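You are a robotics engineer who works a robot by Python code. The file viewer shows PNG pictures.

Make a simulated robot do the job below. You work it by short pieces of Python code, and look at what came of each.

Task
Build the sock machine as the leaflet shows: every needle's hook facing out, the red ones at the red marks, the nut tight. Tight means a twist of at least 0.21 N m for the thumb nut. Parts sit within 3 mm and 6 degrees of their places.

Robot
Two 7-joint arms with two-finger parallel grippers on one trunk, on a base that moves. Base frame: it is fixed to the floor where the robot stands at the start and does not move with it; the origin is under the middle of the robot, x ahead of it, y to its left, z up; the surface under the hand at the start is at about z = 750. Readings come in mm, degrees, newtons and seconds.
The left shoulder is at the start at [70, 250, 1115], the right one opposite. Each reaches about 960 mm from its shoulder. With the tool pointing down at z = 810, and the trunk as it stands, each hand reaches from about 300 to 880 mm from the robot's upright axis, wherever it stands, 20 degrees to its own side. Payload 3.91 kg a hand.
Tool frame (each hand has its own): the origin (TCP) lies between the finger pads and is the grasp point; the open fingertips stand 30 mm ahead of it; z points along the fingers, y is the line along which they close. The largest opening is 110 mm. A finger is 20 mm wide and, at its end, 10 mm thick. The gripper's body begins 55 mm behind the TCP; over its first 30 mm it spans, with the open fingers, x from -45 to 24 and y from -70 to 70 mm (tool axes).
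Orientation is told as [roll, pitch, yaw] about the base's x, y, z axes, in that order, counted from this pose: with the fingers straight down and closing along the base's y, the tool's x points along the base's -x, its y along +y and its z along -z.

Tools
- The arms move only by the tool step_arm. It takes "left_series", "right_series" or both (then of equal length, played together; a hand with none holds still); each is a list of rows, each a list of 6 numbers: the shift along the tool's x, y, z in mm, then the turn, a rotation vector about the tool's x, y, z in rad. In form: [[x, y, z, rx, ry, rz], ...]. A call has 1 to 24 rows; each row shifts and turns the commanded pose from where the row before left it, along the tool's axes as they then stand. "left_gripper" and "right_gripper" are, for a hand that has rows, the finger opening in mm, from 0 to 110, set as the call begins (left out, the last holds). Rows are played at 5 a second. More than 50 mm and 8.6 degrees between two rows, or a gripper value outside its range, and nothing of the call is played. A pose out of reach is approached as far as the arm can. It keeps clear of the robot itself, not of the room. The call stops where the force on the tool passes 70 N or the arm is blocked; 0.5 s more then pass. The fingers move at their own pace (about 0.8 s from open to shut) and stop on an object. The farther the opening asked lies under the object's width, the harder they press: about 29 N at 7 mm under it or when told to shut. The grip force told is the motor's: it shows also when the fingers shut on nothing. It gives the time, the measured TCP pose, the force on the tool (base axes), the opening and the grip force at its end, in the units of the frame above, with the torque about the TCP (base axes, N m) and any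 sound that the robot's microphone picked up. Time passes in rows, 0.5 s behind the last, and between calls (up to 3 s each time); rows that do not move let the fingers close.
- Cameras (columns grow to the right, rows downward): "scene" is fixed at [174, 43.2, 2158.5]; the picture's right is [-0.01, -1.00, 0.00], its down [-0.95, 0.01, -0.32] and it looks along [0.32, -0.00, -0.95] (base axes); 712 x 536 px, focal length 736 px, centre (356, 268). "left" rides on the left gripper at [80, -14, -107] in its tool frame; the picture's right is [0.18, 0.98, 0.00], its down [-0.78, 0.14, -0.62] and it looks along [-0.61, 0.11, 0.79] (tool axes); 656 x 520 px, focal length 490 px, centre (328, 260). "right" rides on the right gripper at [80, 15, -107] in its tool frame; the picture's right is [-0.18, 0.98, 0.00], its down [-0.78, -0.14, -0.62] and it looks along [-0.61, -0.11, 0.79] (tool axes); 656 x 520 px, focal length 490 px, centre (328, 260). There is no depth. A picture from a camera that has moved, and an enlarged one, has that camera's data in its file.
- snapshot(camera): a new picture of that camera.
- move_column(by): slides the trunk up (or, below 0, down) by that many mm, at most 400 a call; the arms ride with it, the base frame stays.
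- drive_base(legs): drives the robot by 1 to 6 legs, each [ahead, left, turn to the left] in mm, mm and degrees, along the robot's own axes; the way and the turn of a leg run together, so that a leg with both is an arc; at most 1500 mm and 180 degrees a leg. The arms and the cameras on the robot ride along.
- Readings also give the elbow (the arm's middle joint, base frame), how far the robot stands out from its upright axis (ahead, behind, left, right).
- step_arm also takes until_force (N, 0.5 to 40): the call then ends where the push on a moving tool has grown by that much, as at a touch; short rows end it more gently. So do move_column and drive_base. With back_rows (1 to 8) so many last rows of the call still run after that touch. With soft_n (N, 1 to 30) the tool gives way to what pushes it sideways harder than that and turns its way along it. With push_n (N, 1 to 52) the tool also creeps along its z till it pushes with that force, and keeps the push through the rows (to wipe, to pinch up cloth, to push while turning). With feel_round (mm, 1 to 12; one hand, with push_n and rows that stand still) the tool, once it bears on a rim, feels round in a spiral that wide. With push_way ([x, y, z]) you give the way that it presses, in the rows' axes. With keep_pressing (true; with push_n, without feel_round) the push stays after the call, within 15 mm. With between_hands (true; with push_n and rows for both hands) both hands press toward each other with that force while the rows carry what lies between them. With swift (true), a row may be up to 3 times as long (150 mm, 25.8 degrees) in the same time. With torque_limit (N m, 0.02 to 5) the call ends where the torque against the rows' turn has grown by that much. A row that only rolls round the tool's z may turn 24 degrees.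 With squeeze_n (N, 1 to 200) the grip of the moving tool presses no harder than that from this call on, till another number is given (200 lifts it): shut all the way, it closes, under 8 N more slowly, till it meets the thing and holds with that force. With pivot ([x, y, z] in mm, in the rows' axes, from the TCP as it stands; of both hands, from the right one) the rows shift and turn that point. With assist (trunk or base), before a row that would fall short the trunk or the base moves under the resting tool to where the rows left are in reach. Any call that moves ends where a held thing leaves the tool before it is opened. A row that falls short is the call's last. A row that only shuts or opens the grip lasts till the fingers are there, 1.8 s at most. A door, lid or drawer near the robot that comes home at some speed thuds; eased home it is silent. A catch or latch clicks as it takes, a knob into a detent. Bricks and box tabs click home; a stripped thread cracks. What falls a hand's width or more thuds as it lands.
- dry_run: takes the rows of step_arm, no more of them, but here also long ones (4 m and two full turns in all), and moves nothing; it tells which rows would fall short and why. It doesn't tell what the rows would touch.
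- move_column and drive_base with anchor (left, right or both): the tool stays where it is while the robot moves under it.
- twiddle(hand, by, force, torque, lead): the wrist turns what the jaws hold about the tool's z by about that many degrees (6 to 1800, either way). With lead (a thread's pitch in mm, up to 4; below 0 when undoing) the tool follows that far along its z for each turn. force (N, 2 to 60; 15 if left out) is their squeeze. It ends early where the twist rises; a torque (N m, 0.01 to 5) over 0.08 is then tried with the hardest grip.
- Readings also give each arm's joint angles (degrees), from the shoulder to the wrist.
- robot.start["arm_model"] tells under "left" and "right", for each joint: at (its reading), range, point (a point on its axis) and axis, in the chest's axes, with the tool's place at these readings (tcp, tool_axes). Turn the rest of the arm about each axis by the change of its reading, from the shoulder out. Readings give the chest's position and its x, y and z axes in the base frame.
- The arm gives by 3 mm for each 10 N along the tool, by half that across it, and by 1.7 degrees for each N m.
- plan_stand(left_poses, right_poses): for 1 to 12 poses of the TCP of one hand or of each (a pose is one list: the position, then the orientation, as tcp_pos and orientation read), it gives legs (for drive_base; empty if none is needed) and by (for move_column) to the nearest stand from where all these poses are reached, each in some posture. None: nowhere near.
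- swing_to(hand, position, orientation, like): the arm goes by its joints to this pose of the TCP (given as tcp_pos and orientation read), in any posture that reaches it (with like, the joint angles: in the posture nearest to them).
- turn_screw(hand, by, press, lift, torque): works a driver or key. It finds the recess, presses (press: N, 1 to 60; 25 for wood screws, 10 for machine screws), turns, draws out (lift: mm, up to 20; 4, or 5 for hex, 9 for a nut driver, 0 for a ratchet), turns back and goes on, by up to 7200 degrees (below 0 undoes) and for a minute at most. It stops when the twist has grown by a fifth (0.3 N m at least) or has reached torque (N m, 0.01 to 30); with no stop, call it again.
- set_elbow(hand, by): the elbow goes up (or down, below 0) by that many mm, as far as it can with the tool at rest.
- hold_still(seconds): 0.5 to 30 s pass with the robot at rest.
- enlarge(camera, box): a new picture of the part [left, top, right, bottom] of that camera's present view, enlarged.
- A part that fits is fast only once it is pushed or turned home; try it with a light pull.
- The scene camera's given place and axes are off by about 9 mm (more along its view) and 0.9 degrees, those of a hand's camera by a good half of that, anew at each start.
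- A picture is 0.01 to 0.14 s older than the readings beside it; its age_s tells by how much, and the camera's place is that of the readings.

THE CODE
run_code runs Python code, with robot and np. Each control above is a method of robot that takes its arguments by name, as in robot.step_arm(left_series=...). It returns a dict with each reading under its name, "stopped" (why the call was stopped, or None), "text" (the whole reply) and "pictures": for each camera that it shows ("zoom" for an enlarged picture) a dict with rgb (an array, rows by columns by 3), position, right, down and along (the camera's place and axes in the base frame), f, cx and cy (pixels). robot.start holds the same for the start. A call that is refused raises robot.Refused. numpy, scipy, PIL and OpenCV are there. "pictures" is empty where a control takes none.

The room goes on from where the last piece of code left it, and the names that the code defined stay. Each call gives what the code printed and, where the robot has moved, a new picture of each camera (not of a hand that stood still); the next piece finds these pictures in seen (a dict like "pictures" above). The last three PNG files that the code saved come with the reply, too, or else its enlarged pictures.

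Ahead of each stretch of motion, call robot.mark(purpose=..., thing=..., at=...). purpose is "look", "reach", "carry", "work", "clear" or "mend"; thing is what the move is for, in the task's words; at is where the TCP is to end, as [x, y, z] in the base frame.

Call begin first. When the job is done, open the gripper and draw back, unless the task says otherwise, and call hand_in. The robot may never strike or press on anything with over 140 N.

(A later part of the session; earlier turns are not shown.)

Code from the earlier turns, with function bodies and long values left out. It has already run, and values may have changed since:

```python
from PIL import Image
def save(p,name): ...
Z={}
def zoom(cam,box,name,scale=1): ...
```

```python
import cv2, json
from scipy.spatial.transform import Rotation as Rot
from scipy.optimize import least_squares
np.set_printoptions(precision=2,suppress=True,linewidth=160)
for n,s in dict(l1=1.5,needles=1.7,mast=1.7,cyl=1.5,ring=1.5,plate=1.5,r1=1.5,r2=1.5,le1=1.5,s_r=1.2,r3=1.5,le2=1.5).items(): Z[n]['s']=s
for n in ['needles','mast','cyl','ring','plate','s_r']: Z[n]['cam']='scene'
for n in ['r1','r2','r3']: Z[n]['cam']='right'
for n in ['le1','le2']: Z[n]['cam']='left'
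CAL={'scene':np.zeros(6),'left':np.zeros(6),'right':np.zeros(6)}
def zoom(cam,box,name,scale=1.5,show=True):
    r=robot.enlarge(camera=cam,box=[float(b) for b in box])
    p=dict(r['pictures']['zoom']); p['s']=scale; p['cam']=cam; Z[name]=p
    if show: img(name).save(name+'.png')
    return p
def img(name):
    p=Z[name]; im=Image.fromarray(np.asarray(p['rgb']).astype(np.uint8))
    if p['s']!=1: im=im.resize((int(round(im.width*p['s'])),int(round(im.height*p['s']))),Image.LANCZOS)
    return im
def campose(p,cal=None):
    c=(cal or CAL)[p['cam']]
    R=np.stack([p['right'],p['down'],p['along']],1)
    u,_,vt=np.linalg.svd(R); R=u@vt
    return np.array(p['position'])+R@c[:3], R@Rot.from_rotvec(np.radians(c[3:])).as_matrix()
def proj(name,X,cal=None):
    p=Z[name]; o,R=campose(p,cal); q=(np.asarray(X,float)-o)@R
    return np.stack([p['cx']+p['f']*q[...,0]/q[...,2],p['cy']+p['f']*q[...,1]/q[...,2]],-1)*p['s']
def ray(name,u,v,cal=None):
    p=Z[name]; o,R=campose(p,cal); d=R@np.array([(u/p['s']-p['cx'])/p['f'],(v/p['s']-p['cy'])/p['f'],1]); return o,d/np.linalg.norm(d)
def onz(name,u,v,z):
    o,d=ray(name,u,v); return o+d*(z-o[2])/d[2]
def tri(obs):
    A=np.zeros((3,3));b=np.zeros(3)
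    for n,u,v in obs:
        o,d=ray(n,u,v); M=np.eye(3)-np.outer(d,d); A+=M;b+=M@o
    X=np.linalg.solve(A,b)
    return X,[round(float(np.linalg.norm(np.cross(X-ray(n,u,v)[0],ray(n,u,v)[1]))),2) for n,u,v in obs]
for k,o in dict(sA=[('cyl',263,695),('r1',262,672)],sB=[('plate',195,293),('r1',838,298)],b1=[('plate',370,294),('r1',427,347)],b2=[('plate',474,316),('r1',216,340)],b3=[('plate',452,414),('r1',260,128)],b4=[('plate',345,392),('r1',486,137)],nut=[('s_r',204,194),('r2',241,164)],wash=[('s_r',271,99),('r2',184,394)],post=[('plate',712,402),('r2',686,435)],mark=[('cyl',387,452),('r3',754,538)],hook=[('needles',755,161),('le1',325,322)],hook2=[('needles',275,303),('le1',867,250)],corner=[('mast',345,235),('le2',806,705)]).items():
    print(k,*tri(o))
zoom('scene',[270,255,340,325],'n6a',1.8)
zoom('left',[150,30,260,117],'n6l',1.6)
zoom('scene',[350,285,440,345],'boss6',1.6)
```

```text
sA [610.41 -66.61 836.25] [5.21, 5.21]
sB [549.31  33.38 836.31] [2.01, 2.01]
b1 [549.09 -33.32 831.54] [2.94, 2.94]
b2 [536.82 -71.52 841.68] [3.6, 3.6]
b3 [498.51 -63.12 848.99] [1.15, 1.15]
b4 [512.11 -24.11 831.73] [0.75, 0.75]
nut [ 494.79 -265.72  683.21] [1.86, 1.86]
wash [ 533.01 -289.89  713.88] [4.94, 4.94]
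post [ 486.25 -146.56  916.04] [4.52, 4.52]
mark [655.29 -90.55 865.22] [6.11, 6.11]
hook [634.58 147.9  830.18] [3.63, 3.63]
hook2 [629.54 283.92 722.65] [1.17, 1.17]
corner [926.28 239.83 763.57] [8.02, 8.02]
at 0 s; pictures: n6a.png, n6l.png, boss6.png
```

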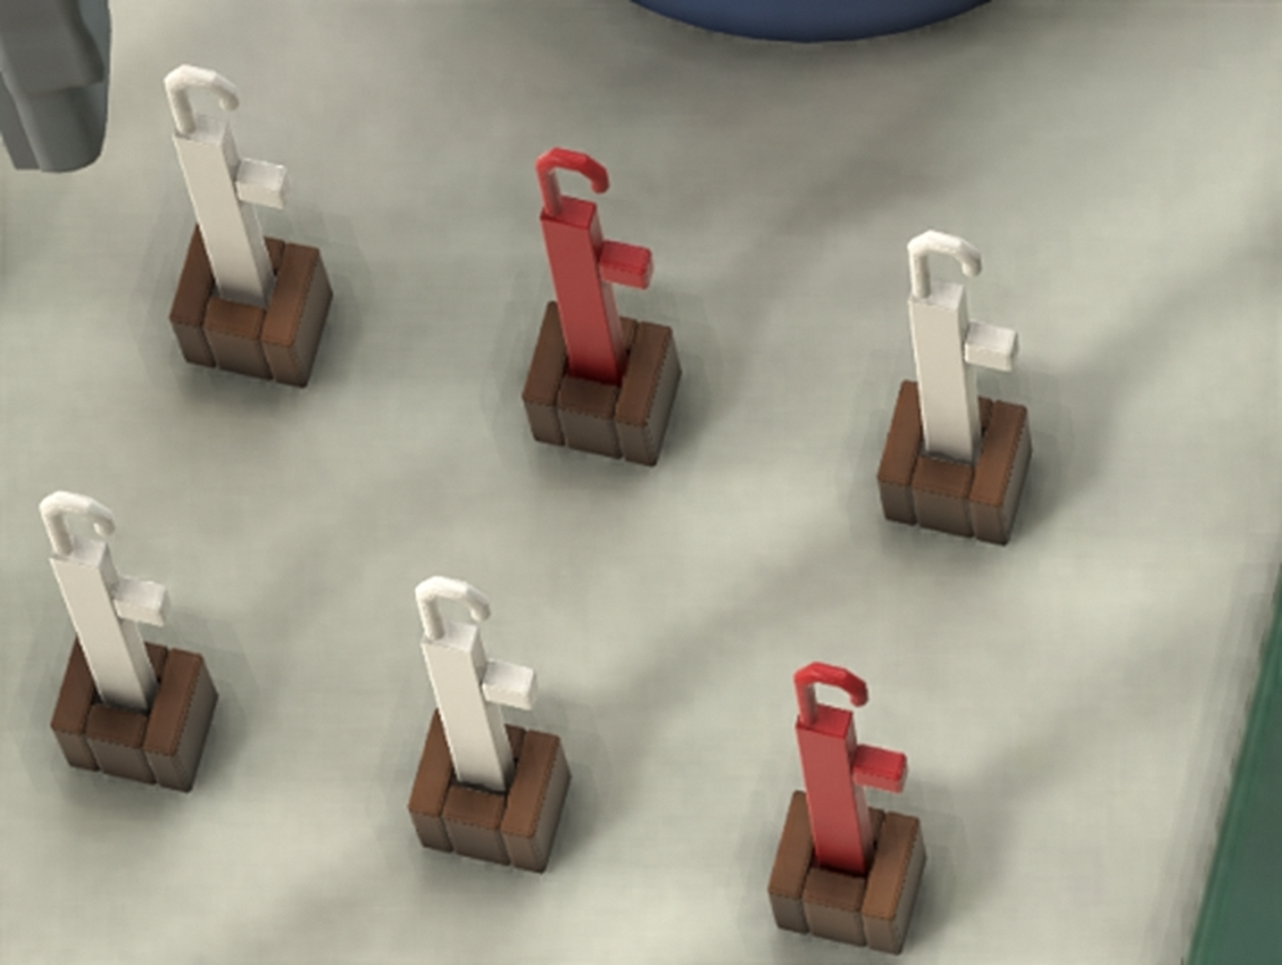

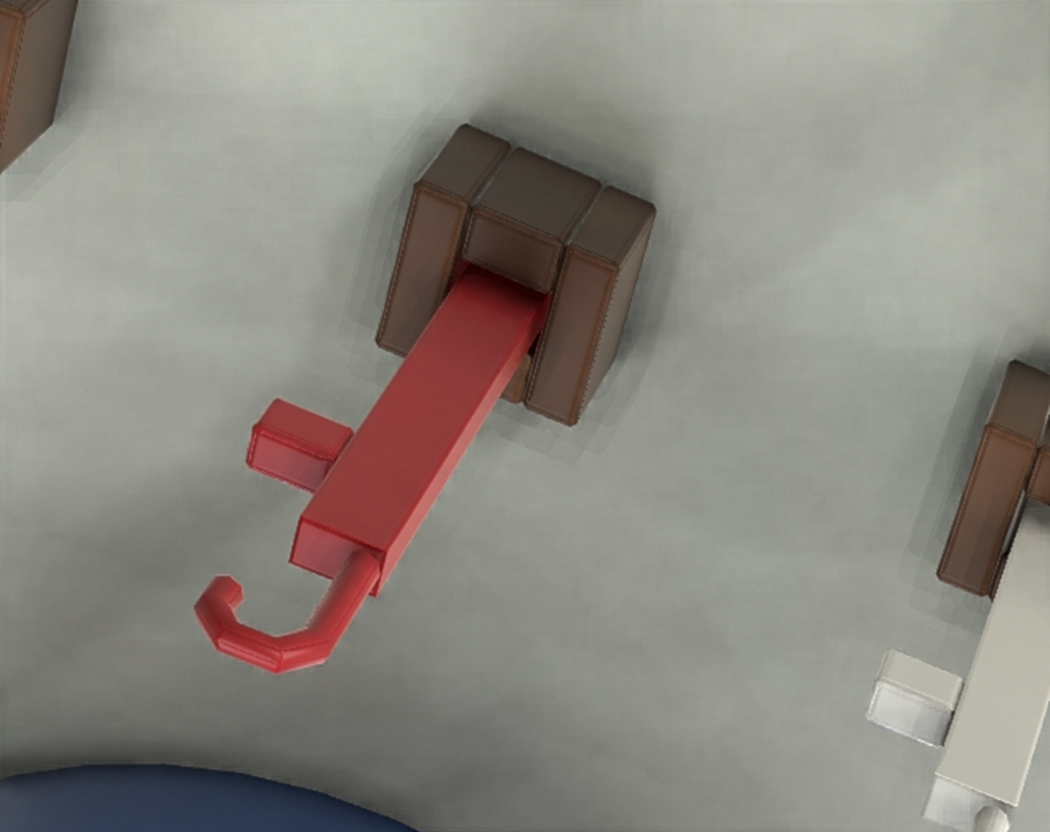

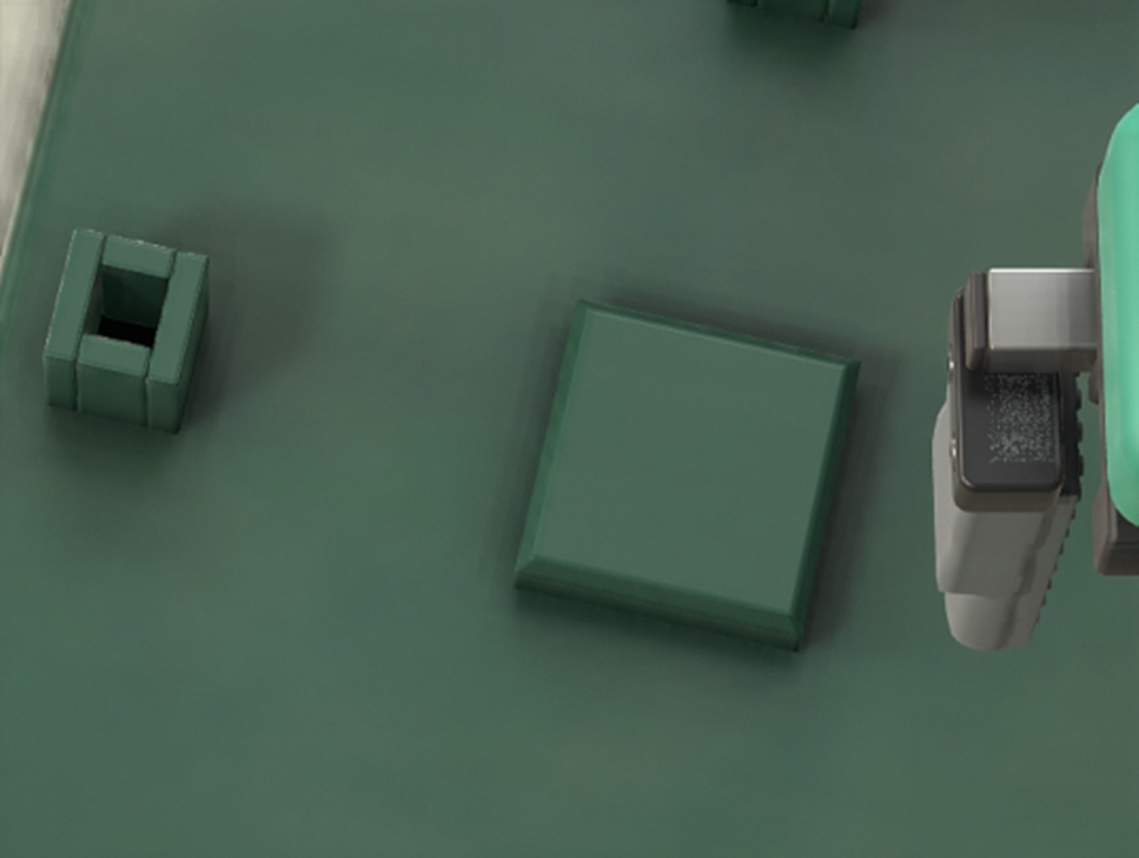

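```python
def fitcirc(P):
    P=np.array(P)[:,:2]; A=np.c_[2*P,np.ones(len(P))]; s=np.linalg.lstsq(A,(P**2).sum(1),rcond=None)[0]
    r=np.sqrt(s[2]+s[0]**2+s[1]**2); return s[:2],r,np.std(np.linalg.norm(P-s[:2],axis=1))
def circ(n,pts,z): return fitcirc([onz(n,u,v,z) for u,v in pts])
print('ring out',circ('ring',[(477,400),(710,184),(986,440),(912,605),(560,243),(900,262)],765))
print('ring in',circ('ring',[(555,400),(715,255),(908,440),(803,577),(604,523)],765))
print('blue out',circ('mast',[(475,660),(645,505),(805,660),(640,810)],805))
print('blue in',circ('mast',[(498,660),(645,527),(781,660),(640,789)],805))
print('blue bot',circ('mast',[(640,870),(520,815),(760,815),(807,720)],750))
print('cyl out',circ('cyl',[(198,290),(410,94),(646,305),(430,509)],825))
print('cyl in',circ('cyl',[(274,298),(420,163),(570,300),(420,437)],825))
print('cyl bot',circ('cyl',[(179,430),(400,640),(250,585),(540,580)],750))
print('wheel',circ('ring',[(68,270),(220,124),(390,280),(330,400)],762))
print('hub',circ('ring',[(211,226),(250,190),(289,226),(250,262)],795))
for nm,n,u,v,z in [('plate FL','plate',200,68,762),('plate NL','plate',80,550,762),('plate NR','plate',783,712,762),('sA','cyl',263,695,787),('sB','plate',195,293,787),('boss1','boss6',588,310,772),('boss2','boss6',846,365,772),('boss3','boss6',791,613,772),('boss4','boss6',530,556,772),('nut','s_r',204,194,758),('wash','s_r',271,99,752),('post','plate',700,425,762)]:
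    print(nm,onz(n,u,v,z))
for nm,n,u,v,z in [('sA','r1',262,672,787),('sB','r1',838,298,787),('b1','r1',427,347,772),('b2','r1',216,340,772),('b3','r1',260,128,772),('b4','r1',486,137,772),('nut','r2',241,164,758),('wash','r2',184,394,752),('post','r2',706,290,762)]:
    print(nm,onz(n,u,v,z))
```

```text
ring out (array([ 667.48, -386.09]), np.float64(71.0492346857664), np.float64(0.7709624408108586))
ring in (array([ 668.07, -385.88]), np.float64(49.561887469889456), np.float64(0.04055551871527279))
blue out (array([735.99, 118.19]), np.float64(57.49186563245742), np.float64(0.046375557073329826))
blue in (array([735.61, 118.36]), np.float64(49.34262793622758), np.float64(0.0030612102828528887))
blue bot (array([735.78, 119.82]), np.float64(58.57660786985166), np.float64(0.8370111588896066))
cyl out (array([ 708.45, -109.71]), np.float64(48.95979200036762), np.float64(0.06761496984478971))
cyl in (array([ 708.48, -109.73]), np.float64(32.35074170997239), np.float64(0.04970386543565984))
cyl bot (array([ 703.22, -108.87]), np.float64(47.694357168885205), np.float64(0.2054672054812243))
wheel (array([ 714.01, -247.84]), np.float64(46.11955600692021), np.float64(0.23271460057970958))
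hub (array([ 715.58, -247.78]), np.float64(10.875190442635837), np.float64(0.03031868085999184))
plate FL [669.29  29.03 762.  ]
plate NL [467.03  78.56 762.  ]
plate NR [ 400.82 -195.98  762.  ]
sA [630.02 -75.17 787.  ]
sB [565.31  32.21 787.  ]
boss1 [567.93 -38.83 772.  ]
boss2 [558.83 -78.38 772.  ]
boss3 [519.63 -68.64 772.  ]
boss4 [528.9  -28.96 772.  ]
nut [ 476.73 -249.97  758.  ]
wash [ 519.   -282.84  752.  ]
post [ 515.98 -169.88  762.  ]
sA [642.59 -53.81 787.  ]
sB [572.72  59.83 787.  ]
b1 [576.32 -15.07 772.  ]
b2 [566.87 -58.5  772.  ]
b3 [524.54 -48.34 772.  ]
b4 [534.11  -5.22 772.  ]
nut [ 480.56 -239.26  758.  ]
wash [ 524.96 -271.51  752.  ]
post [ 519.82 -154.07  762.  ]
at 0 s; pictures: none, as the robot has not moved
```

```python
Z['S0']=dict(robot.start['pictures']['scene'],s=1,cam='scene')
Z['R0']=dict(robot.start['pictures']['right'],s=1,cam='right')
Z['L0']=dict(robot.start['pictures']['left'],s=1,cam='left')
for nm,u,v,z in [('cab floor L',228,403,0),('cab floor R',570,482,0),('top L',140,341,750),('top R',645,455,750),('top far R',692,135,750),('base front',380,478,300),('base l',283,530,300),('base r',478,530,300),('leaf bl',347,155,750),('leaf br',543,187,750),('leaf tl',362,10,950),('leaf tr',587,52,950)]:
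    print(nm,onz('S0',u,v,z))
r=robot.plan_stand(left_poses=[[627,-315,795,0,0,-58],[505,15,805,0,0,-58],[830,200,900,0,0,-13],[500,250,850,0,0,-103]],right_poses=[[707,-445,795,0,0,122],[585,-115,805,0,0,122],[708,-100,830,0,0,-103]])
print(r['text'] if r else r)
zoom('right',[60,150,200,262],'rf1',1.3); zoom('right',[480,90,640,218],'rf2',1.3,show=False); zoom('left',[450,170,610,298],'lf2',1.3); zoom('left',[40,105,200,233],'lf1',1.3,show=False)
zoom('scene',[160,165,290,300],'lhand',1.6)
```

```text
cab floor L [496.24 413.92   0.  ]
cab floor R [ 267.57 -560.54    0.  ]
top L [506.12 462.98 750.  ]
top R [ 282.25 -495.14  750.  ]
top far R [ 950.81 -686.15  750.  ]
base front [267.37 -15.82 300.  ]
base l [150.03 217.01 300.  ]
base r [ 146.55 -246.73  300.  ]
leaf bl [908.38  56.9  750.  ]
leaf br [ 830.41 -354.33  750.  ]
leaf tl [1122.11   24.29  950.  ]
leaf tr [1021.8  -408.15  950.  ]
legs: [[75.0, 0.0, 0.0], [0.0, 0.0, -15.0]]
by: -100.0
at 0 s; pictures: scene, rf1.png, lf2.png, lhand.png
```

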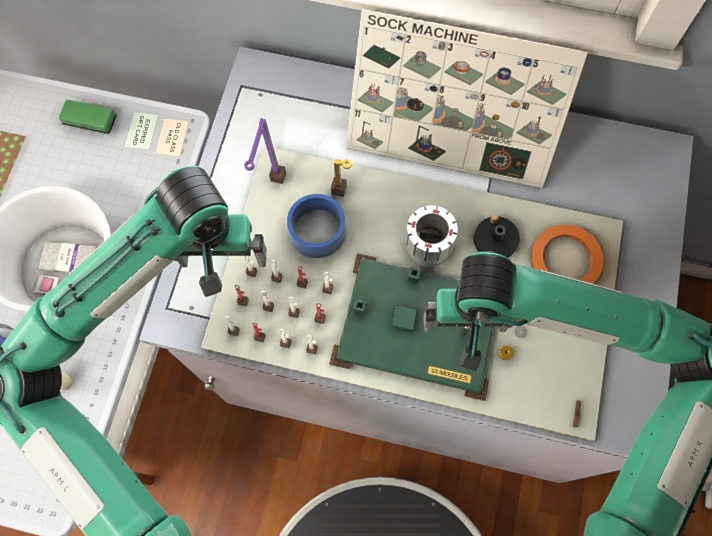

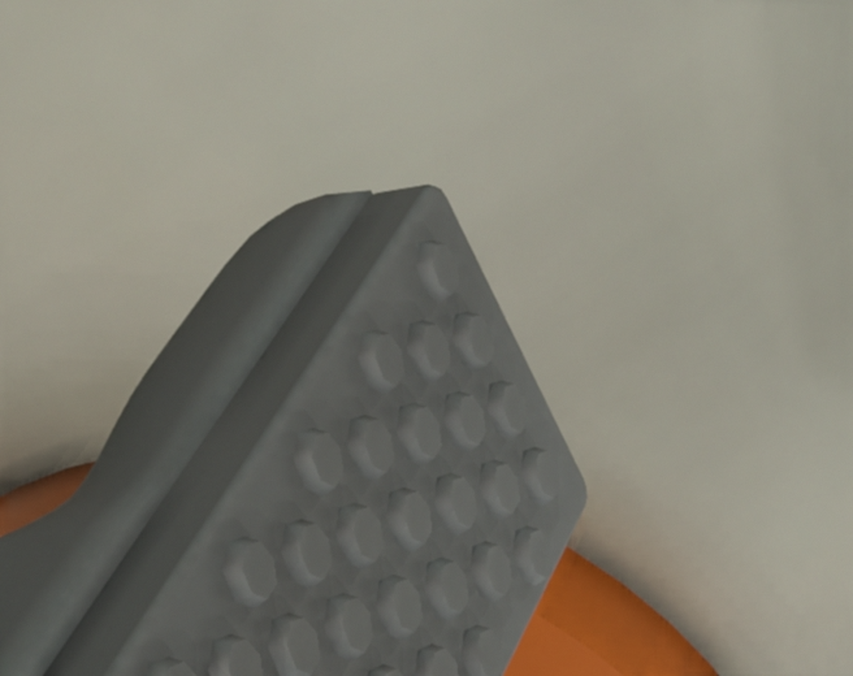

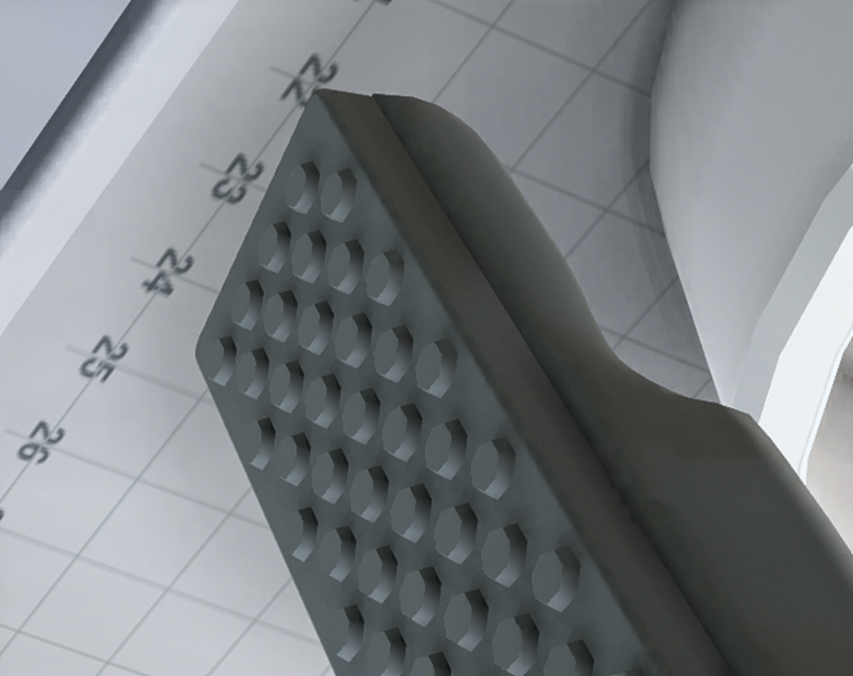

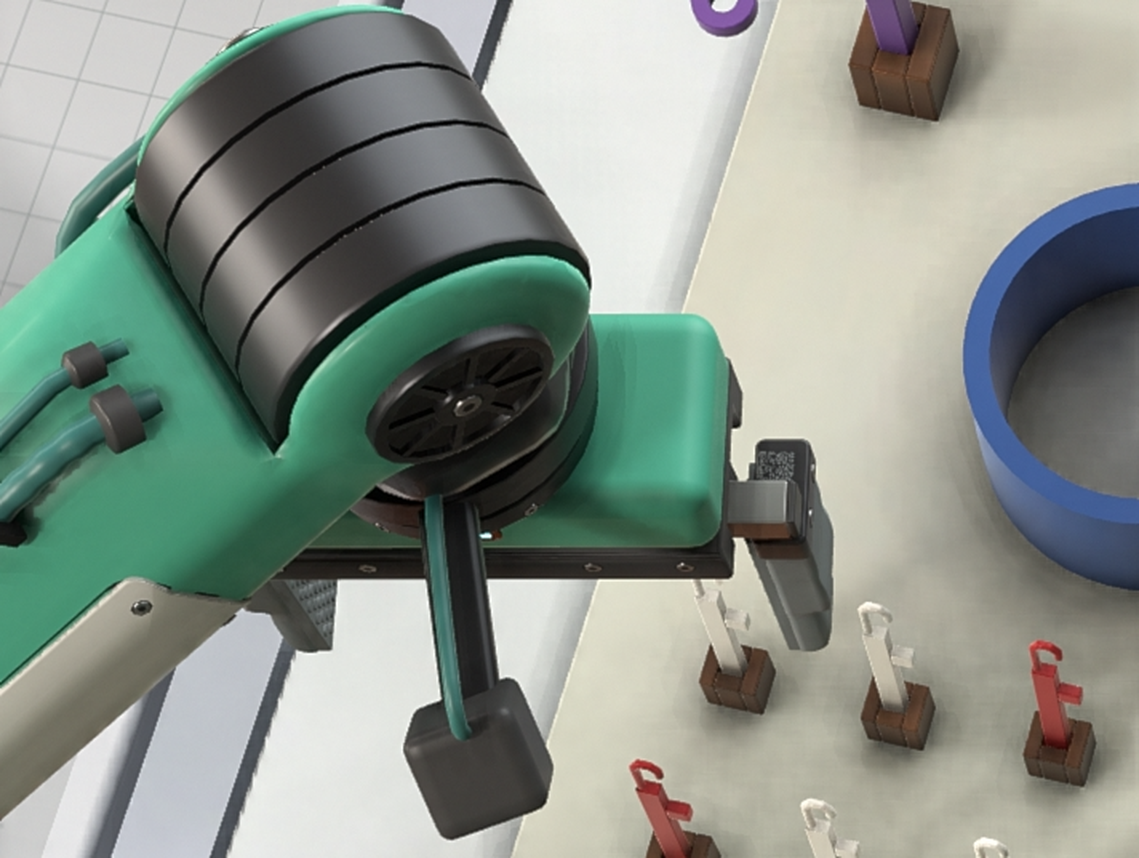

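```python
R0=np.diag([-1.,1,-1])
def Rof(o): return Rot.from_euler('xyz',o,degrees=True).as_matrix()@R0
def oof(R): return Rot.from_matrix(R@R0.T).as_euler('xyz',degrees=True)
st=robot.start
def tool_ray(name,u,v,pos,ori):
    o,d=ray(name,u,v); R=Rof(ori); return R.T@(o-np.array(pos)),R.T@d
def onplane(o,d,ax,val): return o+d*(val-o[ax])/d[ax]
L=(st['left_tcp_pos'],st['left_orientation']); Rr=(st['right_tcp_pos'],st['right_orientation'])
for u,v in [(317,92),(195,352),(335,676),(655,676)]: print('pad',onplane(*tool_ray('lf2',u,v,*L),1,55))
for u,v in [(437,183),(588,497),(503,676),(115,676)]: print('padR',onplane(*tool_ray('rf1',u,v,*Rr),1,-55))
for u,v in [(465,275),(452,492)]: print('padR2',onplane(*tool_ray('r1',u,v,*Rr),1,55))
for u,v in [(373,95),(415,97),(470,125),(520,200),(575,285),(620,358),(680,393),(750,412),(853,560)]: print('sil',onplane(*tool_ray('lf2',u,v,*L),0,10),onplane(*tool_ray('lf2',u,v,*L),0,5))
AM=st['arm_model']
def fk(h,q):
    m=AM[h]; R=np.eye(3); t=np.zeros(3); pts=[]
    for i in range(7):
        a=np.array(m['axis'][i]); a=a/np.linalg.norm(a); p=np.array(m['point'][i]); pts.append(R@p+t)
        Ri=Rot.from_rotvec(a*np.radians(q[i]-m['at'][i])).as_matrix()
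        t=t+R@(p-Ri@p); R=R@Ri
    return R@np.array(m['tcp'])+t, R@np.array(m['tool_axes']).T, pts
def ik(h,pos,ori,base=(0,0,0),zc=1115,q0=None):
    m=AM[h]; Rb=Rot.from_euler('z',base[2],degrees=True).as_matrix()
    p=Rb.T@(np.array(pos)-np.array([base[0],base[1],zc]))-np.array([5,0,0]); Rt=Rb.T@Rof(ori)
    lo,hi=np.array(m['range']).T; q0=np.clip(np.array(q0 if q0 is not None else m['at']),lo+.5,hi-.5)
    def f(q):
        P,R,_=fk(h,q); return np.r_[P-p,200*Rot.from_matrix(R@Rt.T).as_rotvec(),0.02*(q[:6]-q0[:6])]
    best=None
    for q7 in (-120,0,120):
        s=least_squares(f,np.r_[q0[:6],q7],bounds=(lo,hi))
        if best is None or s.cost<best.cost: best=s
    return best.x,np.linalg.norm(best.fun[:6])
for base,zc in [((20,-120,0),1115),((40,-60,-12),1115),((40,-60,-12),1040)]:
    print(base,zc)
    for h,p,y in [('left',[627,-315,795],-58),('left',[627,-315,900],-58),('left',[505,15,805],-58),('left',[830,200,900],-13),('left',[520,280,860],-103),('left',[500,-40,880],-103),('left',[544,-44,960],-103),('right',[707,-445,795],122),('right',[707,-445,900],122),('right',[585,-115,805],122),('right',[585,-115,900],122),('right',[708,-100,830],-103),('right',[544,-44,930],-103),('right',[477,-245,795],-103)]:
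        q,e=ik(h,p,[0,0,y],base,zc); print(h,p,y,q.round(0),round(e,1))
```

```text
pad [13.52 55.   32.54]
pad [-6.22 55.   32.67]
pad [-6.36 55.    1.5 ]
pad [ 13.45  55.   -19.79]
padR [ 22.24 -55.    22.04]
padR [  3.36 -55.    22.02]
padR [  3.32 -55.     6.91]
padR [ 22.44 -55.   -16.88]
padR2 [19.53 55.   27.5 ]
padR2 [-0.45 55.   28.04]
sil [10.   62.84 40.73] [ 5.   68.44 51.13]
sil [10.   65.97 41.45] [ 5.   71.79 51.9 ]
sil [10.   68.8  38.76] [ 5.   74.82 49.01]
sil [10.   68.83 29.73] [ 5.   74.85 39.35]
sil [10.   68.74 20.37] [ 5.   74.76 29.32]
sil [10.   68.52 12.96] [ 5.   74.53 21.38]
sil [10.   70.97 10.23] [ 5.   77.15 18.46]
sil [10.   74.78  9.38] [ 5.   81.23 17.55]
sil [10.   74.67 -3.41] [ 5.   81.12  3.85]
(20, -120, 0) 1115
left [627, -315, 795] -58 [ 75. -14. -87.  52.  74. -86.   8.] 0.0
left [627, -315, 900] -58 [ 83. -13. -83.  57.  80. -93.  11.] 0.0
left [505, 15, 805] -58 [ 67.  39. -82. 115.  71. -91.  17.] 0.0
left [830, 200, 900] -13 [ 84.  23. -78.  37.  79. -92.   0.] 0.0
left [520, 280, 860] -103 [ 71.  72. -78. 113.  82. -87. -63.] 0.0
left [500, -40, 880] -103 [ 74.  31. -79. 115.  79. -98. -21.] 0.0
left [544, -44, 960] -103 [  82.   29.  -75.  108.   86. -103.  -25.] 0.0
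right [707, -445, 795] 122 [  71.   42.  -78.   75. -103.   86.   90.] 0.0
right [707, -445, 900] 122 [  78.   44.  -75.   79. -100.   95.   92.] 0.0
right [585, -115, 805] 122 [  72.   16.  -84.   91. -107.   91.  131.] 0.0
right [585, -115, 900] 122 [  79.   17.  -80.   94. -100.   97.  133.] 0.0
right [708, -100, 830] -103 [  77.    6.  -83.   62. -104.   89.  -22.] 0.0
right [544, -44, 930] -103 [ 82.   8. -80.  93. -98.  99.   7.] 0.0
right [477, -245, 795] -103 [  66.   39.  -84.  119. -111.   91.    2.] 0.0
(40, -60, -12) 1115
left [627, -315, 795] -58 [ 74.  -4. -86.  61.  74. -87.  19.] 0.0
left [627, -315, 900] -58 [ 82.  -4. -82.  64.  79. -94.  21.] 0.0
left [505, 15, 805] -58 [ 65.  46. -83. 124.  70. -91.  31.] 0.0
left [830, 200, 900] -13 [ 80.  45. -75.  65.  80. -94.  18.] 0.0
left [520, 280, 860] -103 [ 73.  88. -84. 127.  83. -81. -52.] 0.0
left [500, -40, 880] -103 [ 73.  38. -79. 123.  79. -98.  -7.] 0.0
left [544, -44, 960] -103 [  80.   36.  -73.  117.   88. -103.  -12.] 0.0
right [707, -445, 795] 122 [  73.   29.  -79.   64. -104.   86.   80.] 0.0
right [707, -445, 900] 122 [  81.   31.  -77.   68. -100.   95.   82.] 0.0
right [585, -115, 805] 122 [  72.   10.  -86.   89. -107.   91.  124.] 0.0
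right [585, -115, 900] 122 [  79.   10.  -81.   91. -100.   97.  126.] 0.0
right [708, -100, 830] -103 [  77.   -3.  -84.   58. -104.   89.  -29.] 0.0
right [544, -44, 930] -103 [ 82.   2. -81.  93. -98.  99.   1.] 0.0
right [477, -245, 795] -103 [  67.   33.  -85.  115. -110.   91.   -8.] 0.0
(40, -60, -12) 1040
left [627, -315, 795] -58 [ 80.  -4. -83.  64.  78. -92.  21.] 0.0
left [627, -315, 900] -58 [ 88.  -4. -79.  64.  83. -99.  21.] 0.0
left [505, 15, 805] -58 [ 72.  47. -78. 127.  80. -97.  33.] 0.0
left [830, 200, 900] -13 [  86.   45.  -74.   65.   82. -101.   18.] 0.0
left [520, 280, 860] -103 [ 80.  89. -78. 128.  91. -91. -52.] 0.0
left [500, -40, 880] -103 [  79.   37.  -74.  124.   89. -103.   -5.] 0.0
left [544, -44, 960] -103 [  87.   35.  -69.  114.   96. -108.  -11.] 0.0
right [707, -445, 795] 122 [  78.   30.  -78.   67. -102.   92.   81.] 0.0
right [707, -445, 900] 122 [ 86.  30. -75.  67. -98. 101.  82.] 0.0
right [585, -115, 805] 122 [  78.   10.  -82.   91. -102.   96.  126.] 0.0
right [585, -115, 900] 122 [ 85.   9. -77.  91. -94. 102. 127.] 0.0
right [708, -100, 830] -103 [  83.   -2.  -81.   60. -101.   94.  -28.] 0.0
right [544, -44, 930] -103 [ 88.   1. -76.  92. -91. 104.   1.] 0.0
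right [477, -245, 795] -103 [  73.   33.  -80.  118. -102.   97.   -6.] 0.0
at 0 s; pictures: none, as the robot has not moved
```

```python
def zat(cam,u,v,name,w=None,scale=1.5,show=True):
    W,H=(712,536) if cam=='scene' else (656,520)
    w=w or W/6; h=w*H/W
    u=min(max(u,w/2),W-w/2); v=min(max(v,h/2),H-h/2)
    return zoom(cam,[u-w/2,v-h/2,u+w/2,v+h/2],name,scale,show)
zat('right',600,115,'rB',110); zat('right',452,218,'rA',110); zat('right',476,104,'rboss',110)
```

```text
at 0 s; pictures: rB.png, rA.png, rboss.png
```

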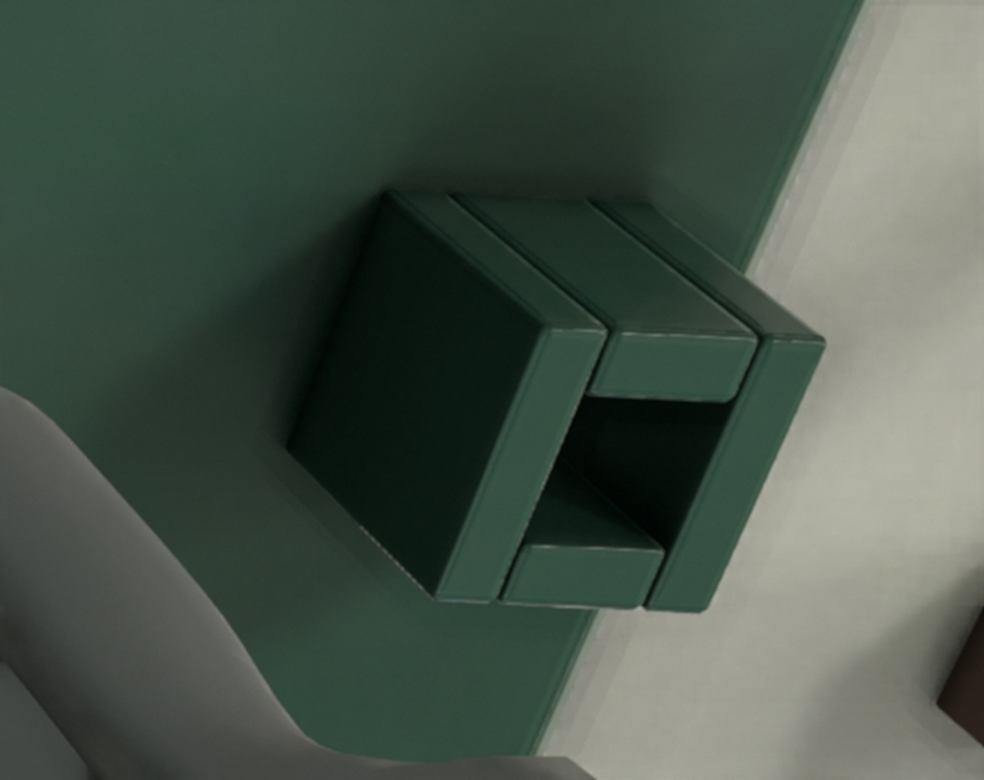

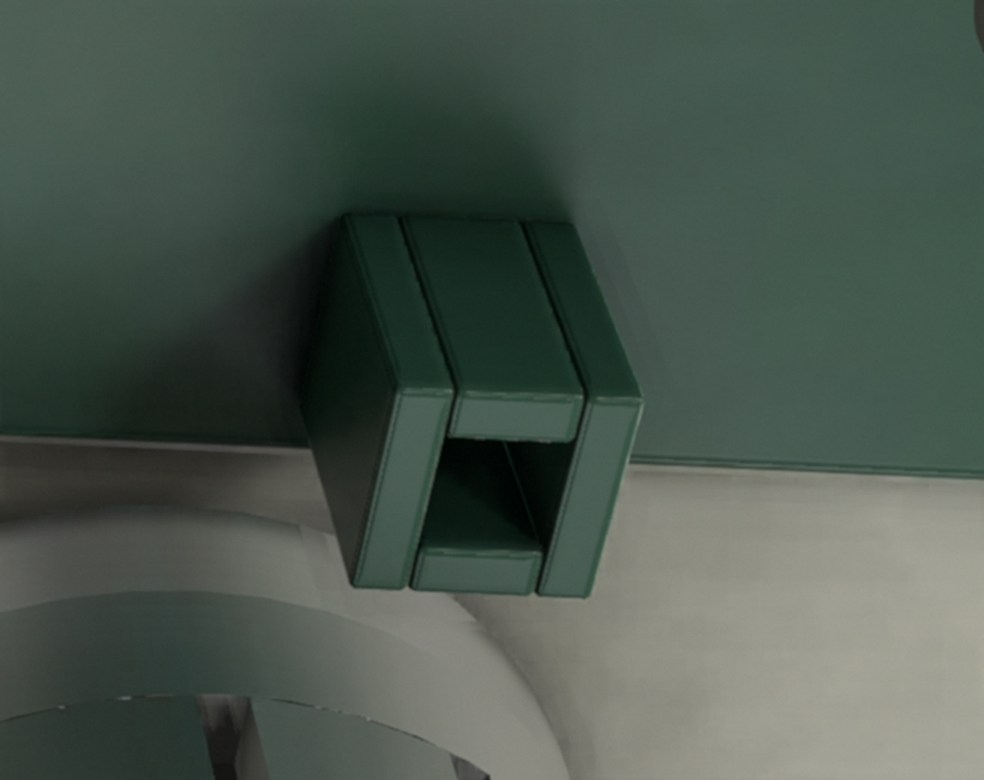

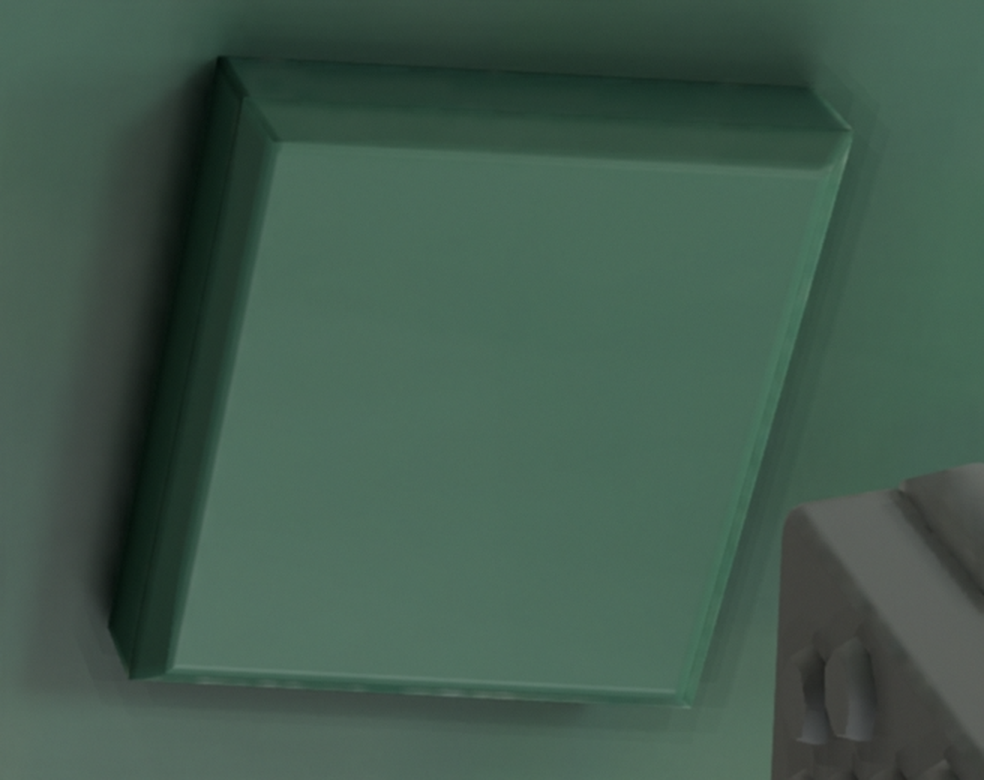

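```python
zat('scene',385,290,'sAB',90,1.7); zat('right',297,112,'rpost',110); img('lf1').save('lf1.png')
```

```text
at 0 s; pictures: sAB.png, rpost.png, lf1.png
```

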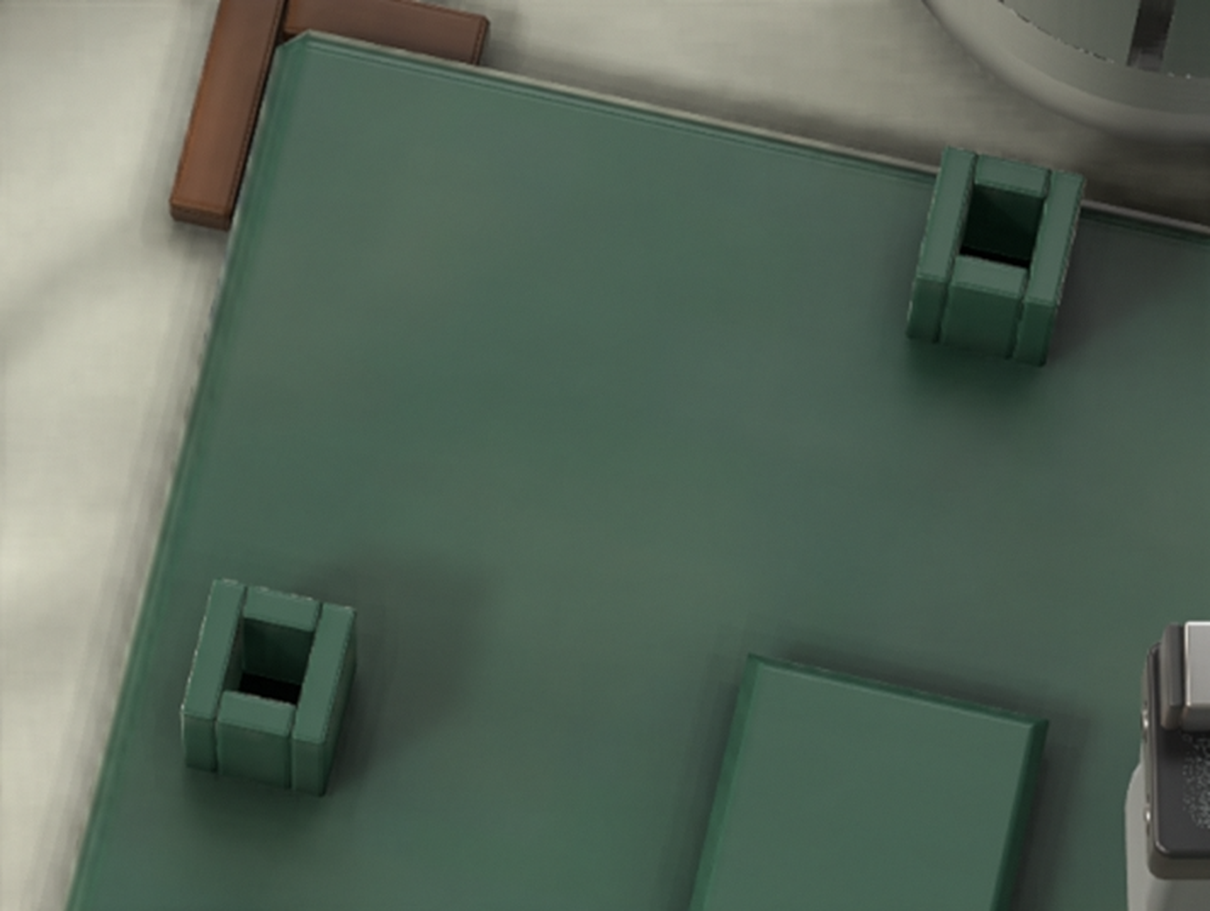

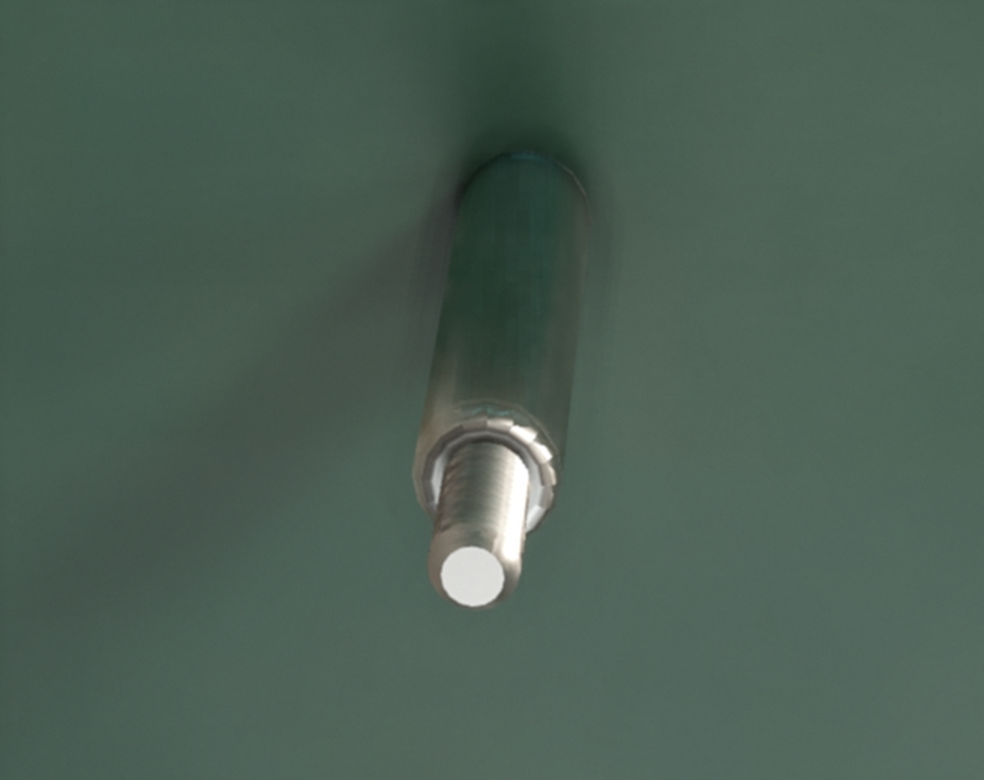

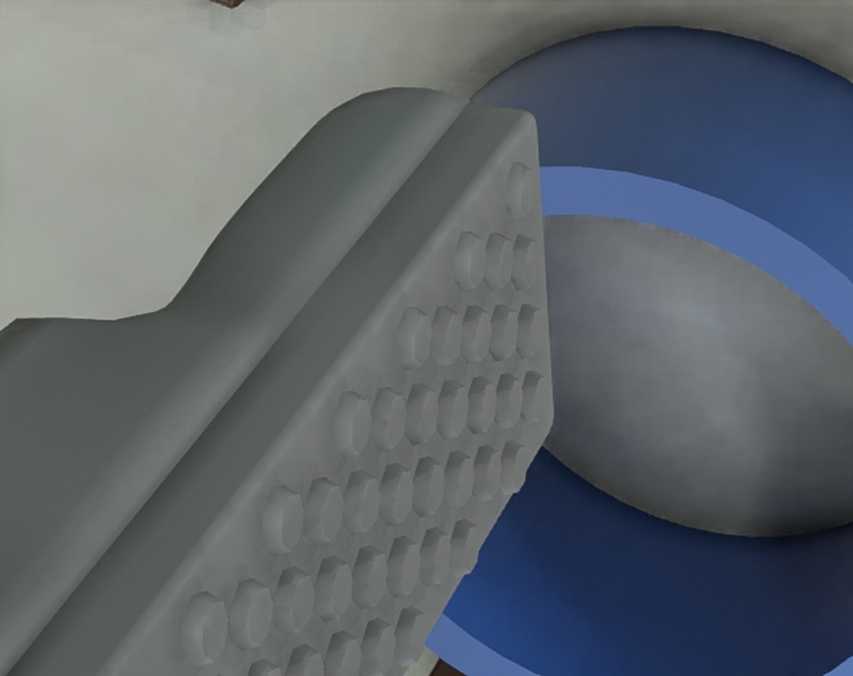

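```python
lib=r'''
def Rz(a):
    c,s=np.cos(np.radians(a)),np.sin(np.radians(a)); return np.array([[c,-s,0],[s,c,0],[0,0,1.]])
def nomR(p):
    R=np.stack([p['right'],p['down'],p['along']],1); u,_,vt=np.linalg.svd(R); return u@vt
def pkey(p): return p['cam']+'%.1f_%.1f_%.1f'%tuple(p['position'])
def rv(v):
    return cv2.Rodrigues(np.radians(np.asarray(v,float)))[0]
def campose(p,cal=None,noise=True):
    c=(cal or CAL)[p['cam']]
    if 'Rn' not in p: p['Rn']=nomR(p); p['key']=pkey(p)
    R=p['Rn']; o=np.array(p['position'],float)
    n=(cal or CAL).get(p['key']) if noise else None
    if n is not None:
        Rn=rv(n[3:]); t=toolpose(p)[0]; o=t+Rn@(o-t)+n[:3]; R=Rn@R
    return o+R@c[:3], R@rv(c[3:])
def toolpose(p):
    if 'Rn' not in p: p['Rn']=nomR(p); p['key']=pkey(p)
    Mt,MR=MOUNT[p['cam']]; R=p['Rn']@MR.T; return np.array(p['position'])-R@Mt,R
def camtool(h,cal=None):
    c=(cal or CAL)[h]; Mt,MR=MOUNT[h]; return Mt+MR@c[:3],MR@rv(c[3:])
def pix(p,q): return np.stack([p['cx']+p['f']*q[...,0]/q[...,2],p['cy']+p['f']*q[...,1]/q[...,2]],-1)*p['s']
def projT(name,X,cal=None):
    p=Z[name]; o,R=camtool(p['cam'],cal); return pix(p,(np.asarray(X,float)-o)@R)
def rayT(name,u,v):
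    p=Z[name]; o,R=camtool(p['cam']); d=R@np.array([(u/p['s']-p['cx'])/p['f'],(v/p['s']-p['cy'])/p['f'],1]); return o,d/np.linalg.norm(d)
class NS(dict):
    __getattr__=dict.__getitem__
PRI={}; P=NS(); OBS=[]
def par(**k):
    for n,(v,s) in k.items():
        PRI[n]=(v,s)
        if n not in P: P[n]=float(v)
def ob(pic,u,v,f,kind='w',sig=2.5): OBS.append((pic,u,v,f,kind,sig))
def PL(P,x,y,z): return np.array([P.px,P.py,P.pz])+Rz(P.pa)@np.array([x,y,z])
POSE_SIG=np.array([.25,.25,.25,.06,.06,.06])
CSIG={'scene':np.array([7,7,10,.7,.7,.7]),'left':np.array([4,4,6,.5,.5,.5]),'right':np.array([4,4,6,.5,.5,.5])}
def resid(P,cal,obs):
    out=[]; cache={}
    for pic,u,v,f,kind,sig in obs:
        p=Z[pic]; k=(p['key'],kind in('t','tl'))
        if k not in cache: cache[k]=camtool(p['cam'],cal) if k[1] else campose(p,cal)
        o,R=cache[k]
        if kind in('w','t'): out.append((pix(p,(np.asarray(f(P),float)-o)@R)-(u,v))/sig)
        elif kind=='c':
            x,y,z,r=f(P); d=R@np.array([(u/p['s']-p['cx'])/p['f'],(v/p['s']-p['cy'])/p['f'],1]); t=(z-o[2])/d[2]; X=o+t*d
            out.append(np.array([(np.hypot(X[0]-x,X[1]-y)-r)/t*p['f']*p['s']/sig]))
        elif kind in('l','tl'):
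            a,b=pix(p,(np.asarray(f(P),float)-o)@R); e=(b-a)/np.linalg.norm(b-a); out.append(np.array([(e[0]*(v-a[1])-e[1]*(u-a[0]))/sig]))
    return out
def solve(obs=None,free=None,cams=('scene','left','right'),poses=True,verb=True,thr=2.5):
    obs=OBS if obs is None else obs
    for o in obs: campose(Z[o[0]])
    names=list(PRI) if free is None else list(free)
    keys=sorted({Z[o[0]]['key'] for o in obs if Z[o[0]]['cam']!='scene'}) if poses else []
    cams=list(cams); ck=cams+keys
    x0=np.r_[[P[n] for n in names],np.concatenate([CAL.get(k,np.zeros(6)) for k in ck]+[np.zeros(0)])]
    mu=np.r_[[PRI[n][0] for n in names],np.zeros(6*len(ck))]
    sg=np.r_[[PRI[n][1] for n in names],np.concatenate([CSIG.get(k,POSE_SIG) for k in ck]+[np.zeros(0)])]
    def un(x):
        Q=NS(P); Q.update(zip(names,x)); cal=dict(CAL)
        for i,k in enumerate(ck): cal[k]=x[len(names)+6*i:len(names)+6*i+6]
        return Q,cal
    def f(x):
        r=np.concatenate(resid(*un(x),obs)); r=np.sign(r)*np.sqrt(8*(np.sqrt(1+r*r/4)-1))
        return np.r_[r,(x-mu)/sg]
    s=least_squares(f,x0,x_scale='jac',max_nfev=25,diff_step=None)
    Q,cal=un(s.x); P.update(Q); CAL.update(cal)
    sd=np.sqrt(np.diag(np.linalg.inv(s.jac.T@s.jac))); SD.update(zip(names,sd))
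    rs=resid(P,CAL,obs)
    if verb:
        print('rms',np.sqrt(np.mean(np.concatenate(rs)**2)).round(2),'n',len(obs))
        for i,k in enumerate(ck):
            if k in cams or verb>1: print(k,CAL[k],'+-',sd[len(names)+6*i:len(names)+6*i+6])
        print('; '.join('%s %.2f(%.2f)'%(n,P[n],SD[n]) for n in names))
        for o,r in zip(obs,rs):
            if np.abs(r).max()>thr: print('  off',o[:3],r*o[5])
SD={}
'''
open('lib.py','w').write(lib); exec(lib)
MOUNT={}
for h in('left','right'):
    p=st['pictures'][h]; R=Rof(st[h+'_orientation']); MOUNT[h]=(R.T@(p['position']-np.array(st[h+'_tcp_pos'])),R.T@nomR(p)); print(MOUNT[h][0],MOUNT[h][1].T.round(4).tolist())
par(px=(544,50),py=(-45,50),pz=(775,30),pa=(-13,5),sa=(87,5),so=(10,2),sh=(25,5),bt=(20,3),bw=(22,3),bh=(10,3),bc=(7,3),pp=(118,5),ph=(60,10),fd=(0.5,.5),fe=(30,.5),fw=(10,.3),zb=(760,20))
def sock(c,i,j,top): return lambda P:PL(P,(P.sa if c=='A' else 0)+i*P.so,(P.sa if c=='B' else 0)+j*P.so,P.sh*top)
for pic,c,L_ in [('rB','B',[(-1,-1,1,542,327),(-1,1,1,827,339),(1,1,1,707,613),(1,-1,1,434,601),(-1,-1,0,386,190),(1,-1,0,285,447),(-1,1,0,650,201)]),
 ('rA','A',[(-1,-1,1,397,389),(-1,1,1,644,399),(1,1,1,590,599),(1,-1,1,351,588),(-1,-1,0,343,212),(-1,1,0,573,223)]),
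 ('sAB','A',[(1,1,1,944,147),(1,-1,1,1086,175),(-1,-1,1,1058,305),(-1,1,1,915,275),(-1,1,0,906,336),(-1,-1,0,1045,366)]),
 ('sAB','B',[(1,1,1,214,578),(1,-1,1,357,606),(-1,-1,1,326,742),(-1,1,1,181,712),(-1,1,0,185,766),(-1,-1,0,324,796)])]:
    for i,j,t,u,v in L_: ob(pic,u,v,sock(c,i,j,t))
for pic,L_ in [('rboss',[(-1,-1,277,143),(-1,1,826,175),(1,1,680,693),(1,-1,170,668)]),('boss6',[(1,1,588,311),(1,-1,846,366),(-1,-1,791,613),(-1,1,530,557)])]:
    for i,j,u,v in L_: ob(pic,u,v,lambda P,i=i,j=j:PL(P,i*P.bt,j*P.bt,P.bh),sig=4)
for pic,L_ in [('rboss',[(-1,-1,0,219,56),(-1,1,0,808,87),(1,-1,0,108,626),(-1,-1,1,242,96),(-1,1,1,852,130),(1,-1,1,130,680),(1,1,1,692,708)]),('boss6',[(1,1,1,580,299),(1,-1,1,861,362),(-1,1,0,516,588),(-1,-1,0,797,652)])]:
    for i,j,t,u,v in L_: ob(pic,u,v,lambda P,i=i,j=j,t=t:PL(P,i*P.bw,j*P.bw,P.bc*t),sig=3)
ob('rpost',472,576,lambda P:PL(P,0,-P.pp,P.ph))
for u,v in [(530,150),(480,168),(575,178)]: ob('rpost',u,v,lambda P:(*PL(P,0,-P.pp,0),5),'c',4)
def fing(pic,u,v,sx,sy,w): ob(pic,u,v,lambda P:(sx*P.fw,sy*(w/2+P.fd),P.fe),'t',4)
def fedge(pic,u,v,sx,sy,w): ob(pic,u,v,lambda P:[(sx*P.fw,sy*(w/2+P.fd),30),(sx*P.fw,sy*(w/2+P.fd),0)],'tl',4)
fing('lf2',318,90,1,1,110);fing('lf2',193,352,-1,1,110);fedge('lf2',335,676,-1,1,110);fedge('lf2',655,676,1,1,110)
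fing('lf1',534,110,1,-1,110);fing('lf1',554,428,-1,-1,110);fedge('lf1',100,676,1,-1,110);fedge('lf1',408,676,-1,-1,110)
fing('rf1',437,182,1,-1,109.8);fing('rf1',589,497,-1,-1,109.8);fedge('rf1',503,676,-1,-1,109.8);fedge('rf1',115,676,1,-1,109.8)
fing('r1',463,272,1,1,109.8);fing('r1',451,492,-1,1,109.8);fedge('r1',615,780,-1,1,109.8)
par(nx=(477,30),ny=(-245,30),nh=(8,2),wx=(519,30),wy=(-277,30))
ob('s_r',204,194,lambda P:(P.nx,P.ny,P.zb+P.nh));ob('r2',241,164,lambda P:(P.nx,P.ny,P.zb+P.nh))
ob('s_r',271.5,99,lambda P:(P.wx,P.wy,P.zb+2));ob('r2',184,394,lambda P:(P.wx,P.wy,P.zb+2))
# the cylinder where it stands
par(cx=(705,30),cy=(-100,30),ca=(-13,5),ch=(70,15),cr=(47,3),ci=(31,3),cm=(36,3))
for u,v in [(274,298),(420,163),(570,300),(420,437),(316,203),(527,203)]: ob('cyl',u,v,lambda P:(P.cx,P.cy,P.zb+P.ch,P.ci),'c')
for k,(u,v) in enumerate([(455,148.5),(256,263.5),(387,452.5),(587,335.5)]): ob('cyl',u,v,lambda P,k=k:np.array([P.cx,P.cy,P.zb+P.ch])+Rz(P.ca+90*k)@[P.cm,0,0],sig=1.5)
ob('r3',754,538,lambda P:np.array([P.cx,P.cy,P.zb+P.ch])+Rz(P.ca+180)@[P.cm,0,0],sig=1.5)
for u,v in [(179,430),(400,640),(250,585)]: ob('cyl',u,v,lambda P:(P.cx,P.cy,P.zb,P.cr),'c',5)
for u,v in [(730,277),(600,308),(517,390)]: ob('r3',u,v,lambda P:(P.cx,P.cy,P.zb,P.cr),'c',4)
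solve()
```

```text
[  80.38  -16.   -105.66] [[0.1779, 0.984, 0.0015], [-0.775, 0.1411, -0.616], [-0.6064, 0.1084, 0.7878]]
[  81.21   13.97 -105.58] [[-0.177, 0.9842, -0.0014], [-0.7744, -0.1402, -0.6169], [-0.6074, -0.1082, 0.787]]
rms 0.51 n 84
scene [ 1.55 -0.65  1.97  0.46 -0.68 -0.31] +- [5.37 5.34 8.9  0.22 0.22 0.17]
left [ 2.88  3.84  5.4  -0.04 -0.31  0.1 ] +- [0.63 0.72 1.31 0.24 0.23 0.1 ]
right [ 4.34  4.89  9.45 -0.26 -0.35 -0.08] +- [0.48 0.53 1.29 0.14 0.17 0.11]
px 551.84(1.46); py -37.89(0.81); pz 778.68(3.23); pa -13.30(0.16); sa 87.63(0.74); so 10.25(0.09); sh 27.79(0.31); bt 19.87(0.19); bw 22.07(0.19); bh 12.68(0.40); bc 9.85(0.34); pp 116.77(1.00); ph 65.61(0.96); fd 0.82(0.46); fe 30.00(0.49); fw 9.83(0.11); zb 761.62(3.81); nx 488.37(1.28); ny -233.45(1.58); nh 8.43(1.94); wx 531.08(1.53); wy -265.08(1.74); cx 713.38(2.66); cy -91.67(0.85); ca -13.44(0.31); ch 85.01(2.08); cr 48.06(0.95); ci 31.94(0.35); cm 36.36(0.35)
at 0 s; pictures: none, as the robot has not moved
```

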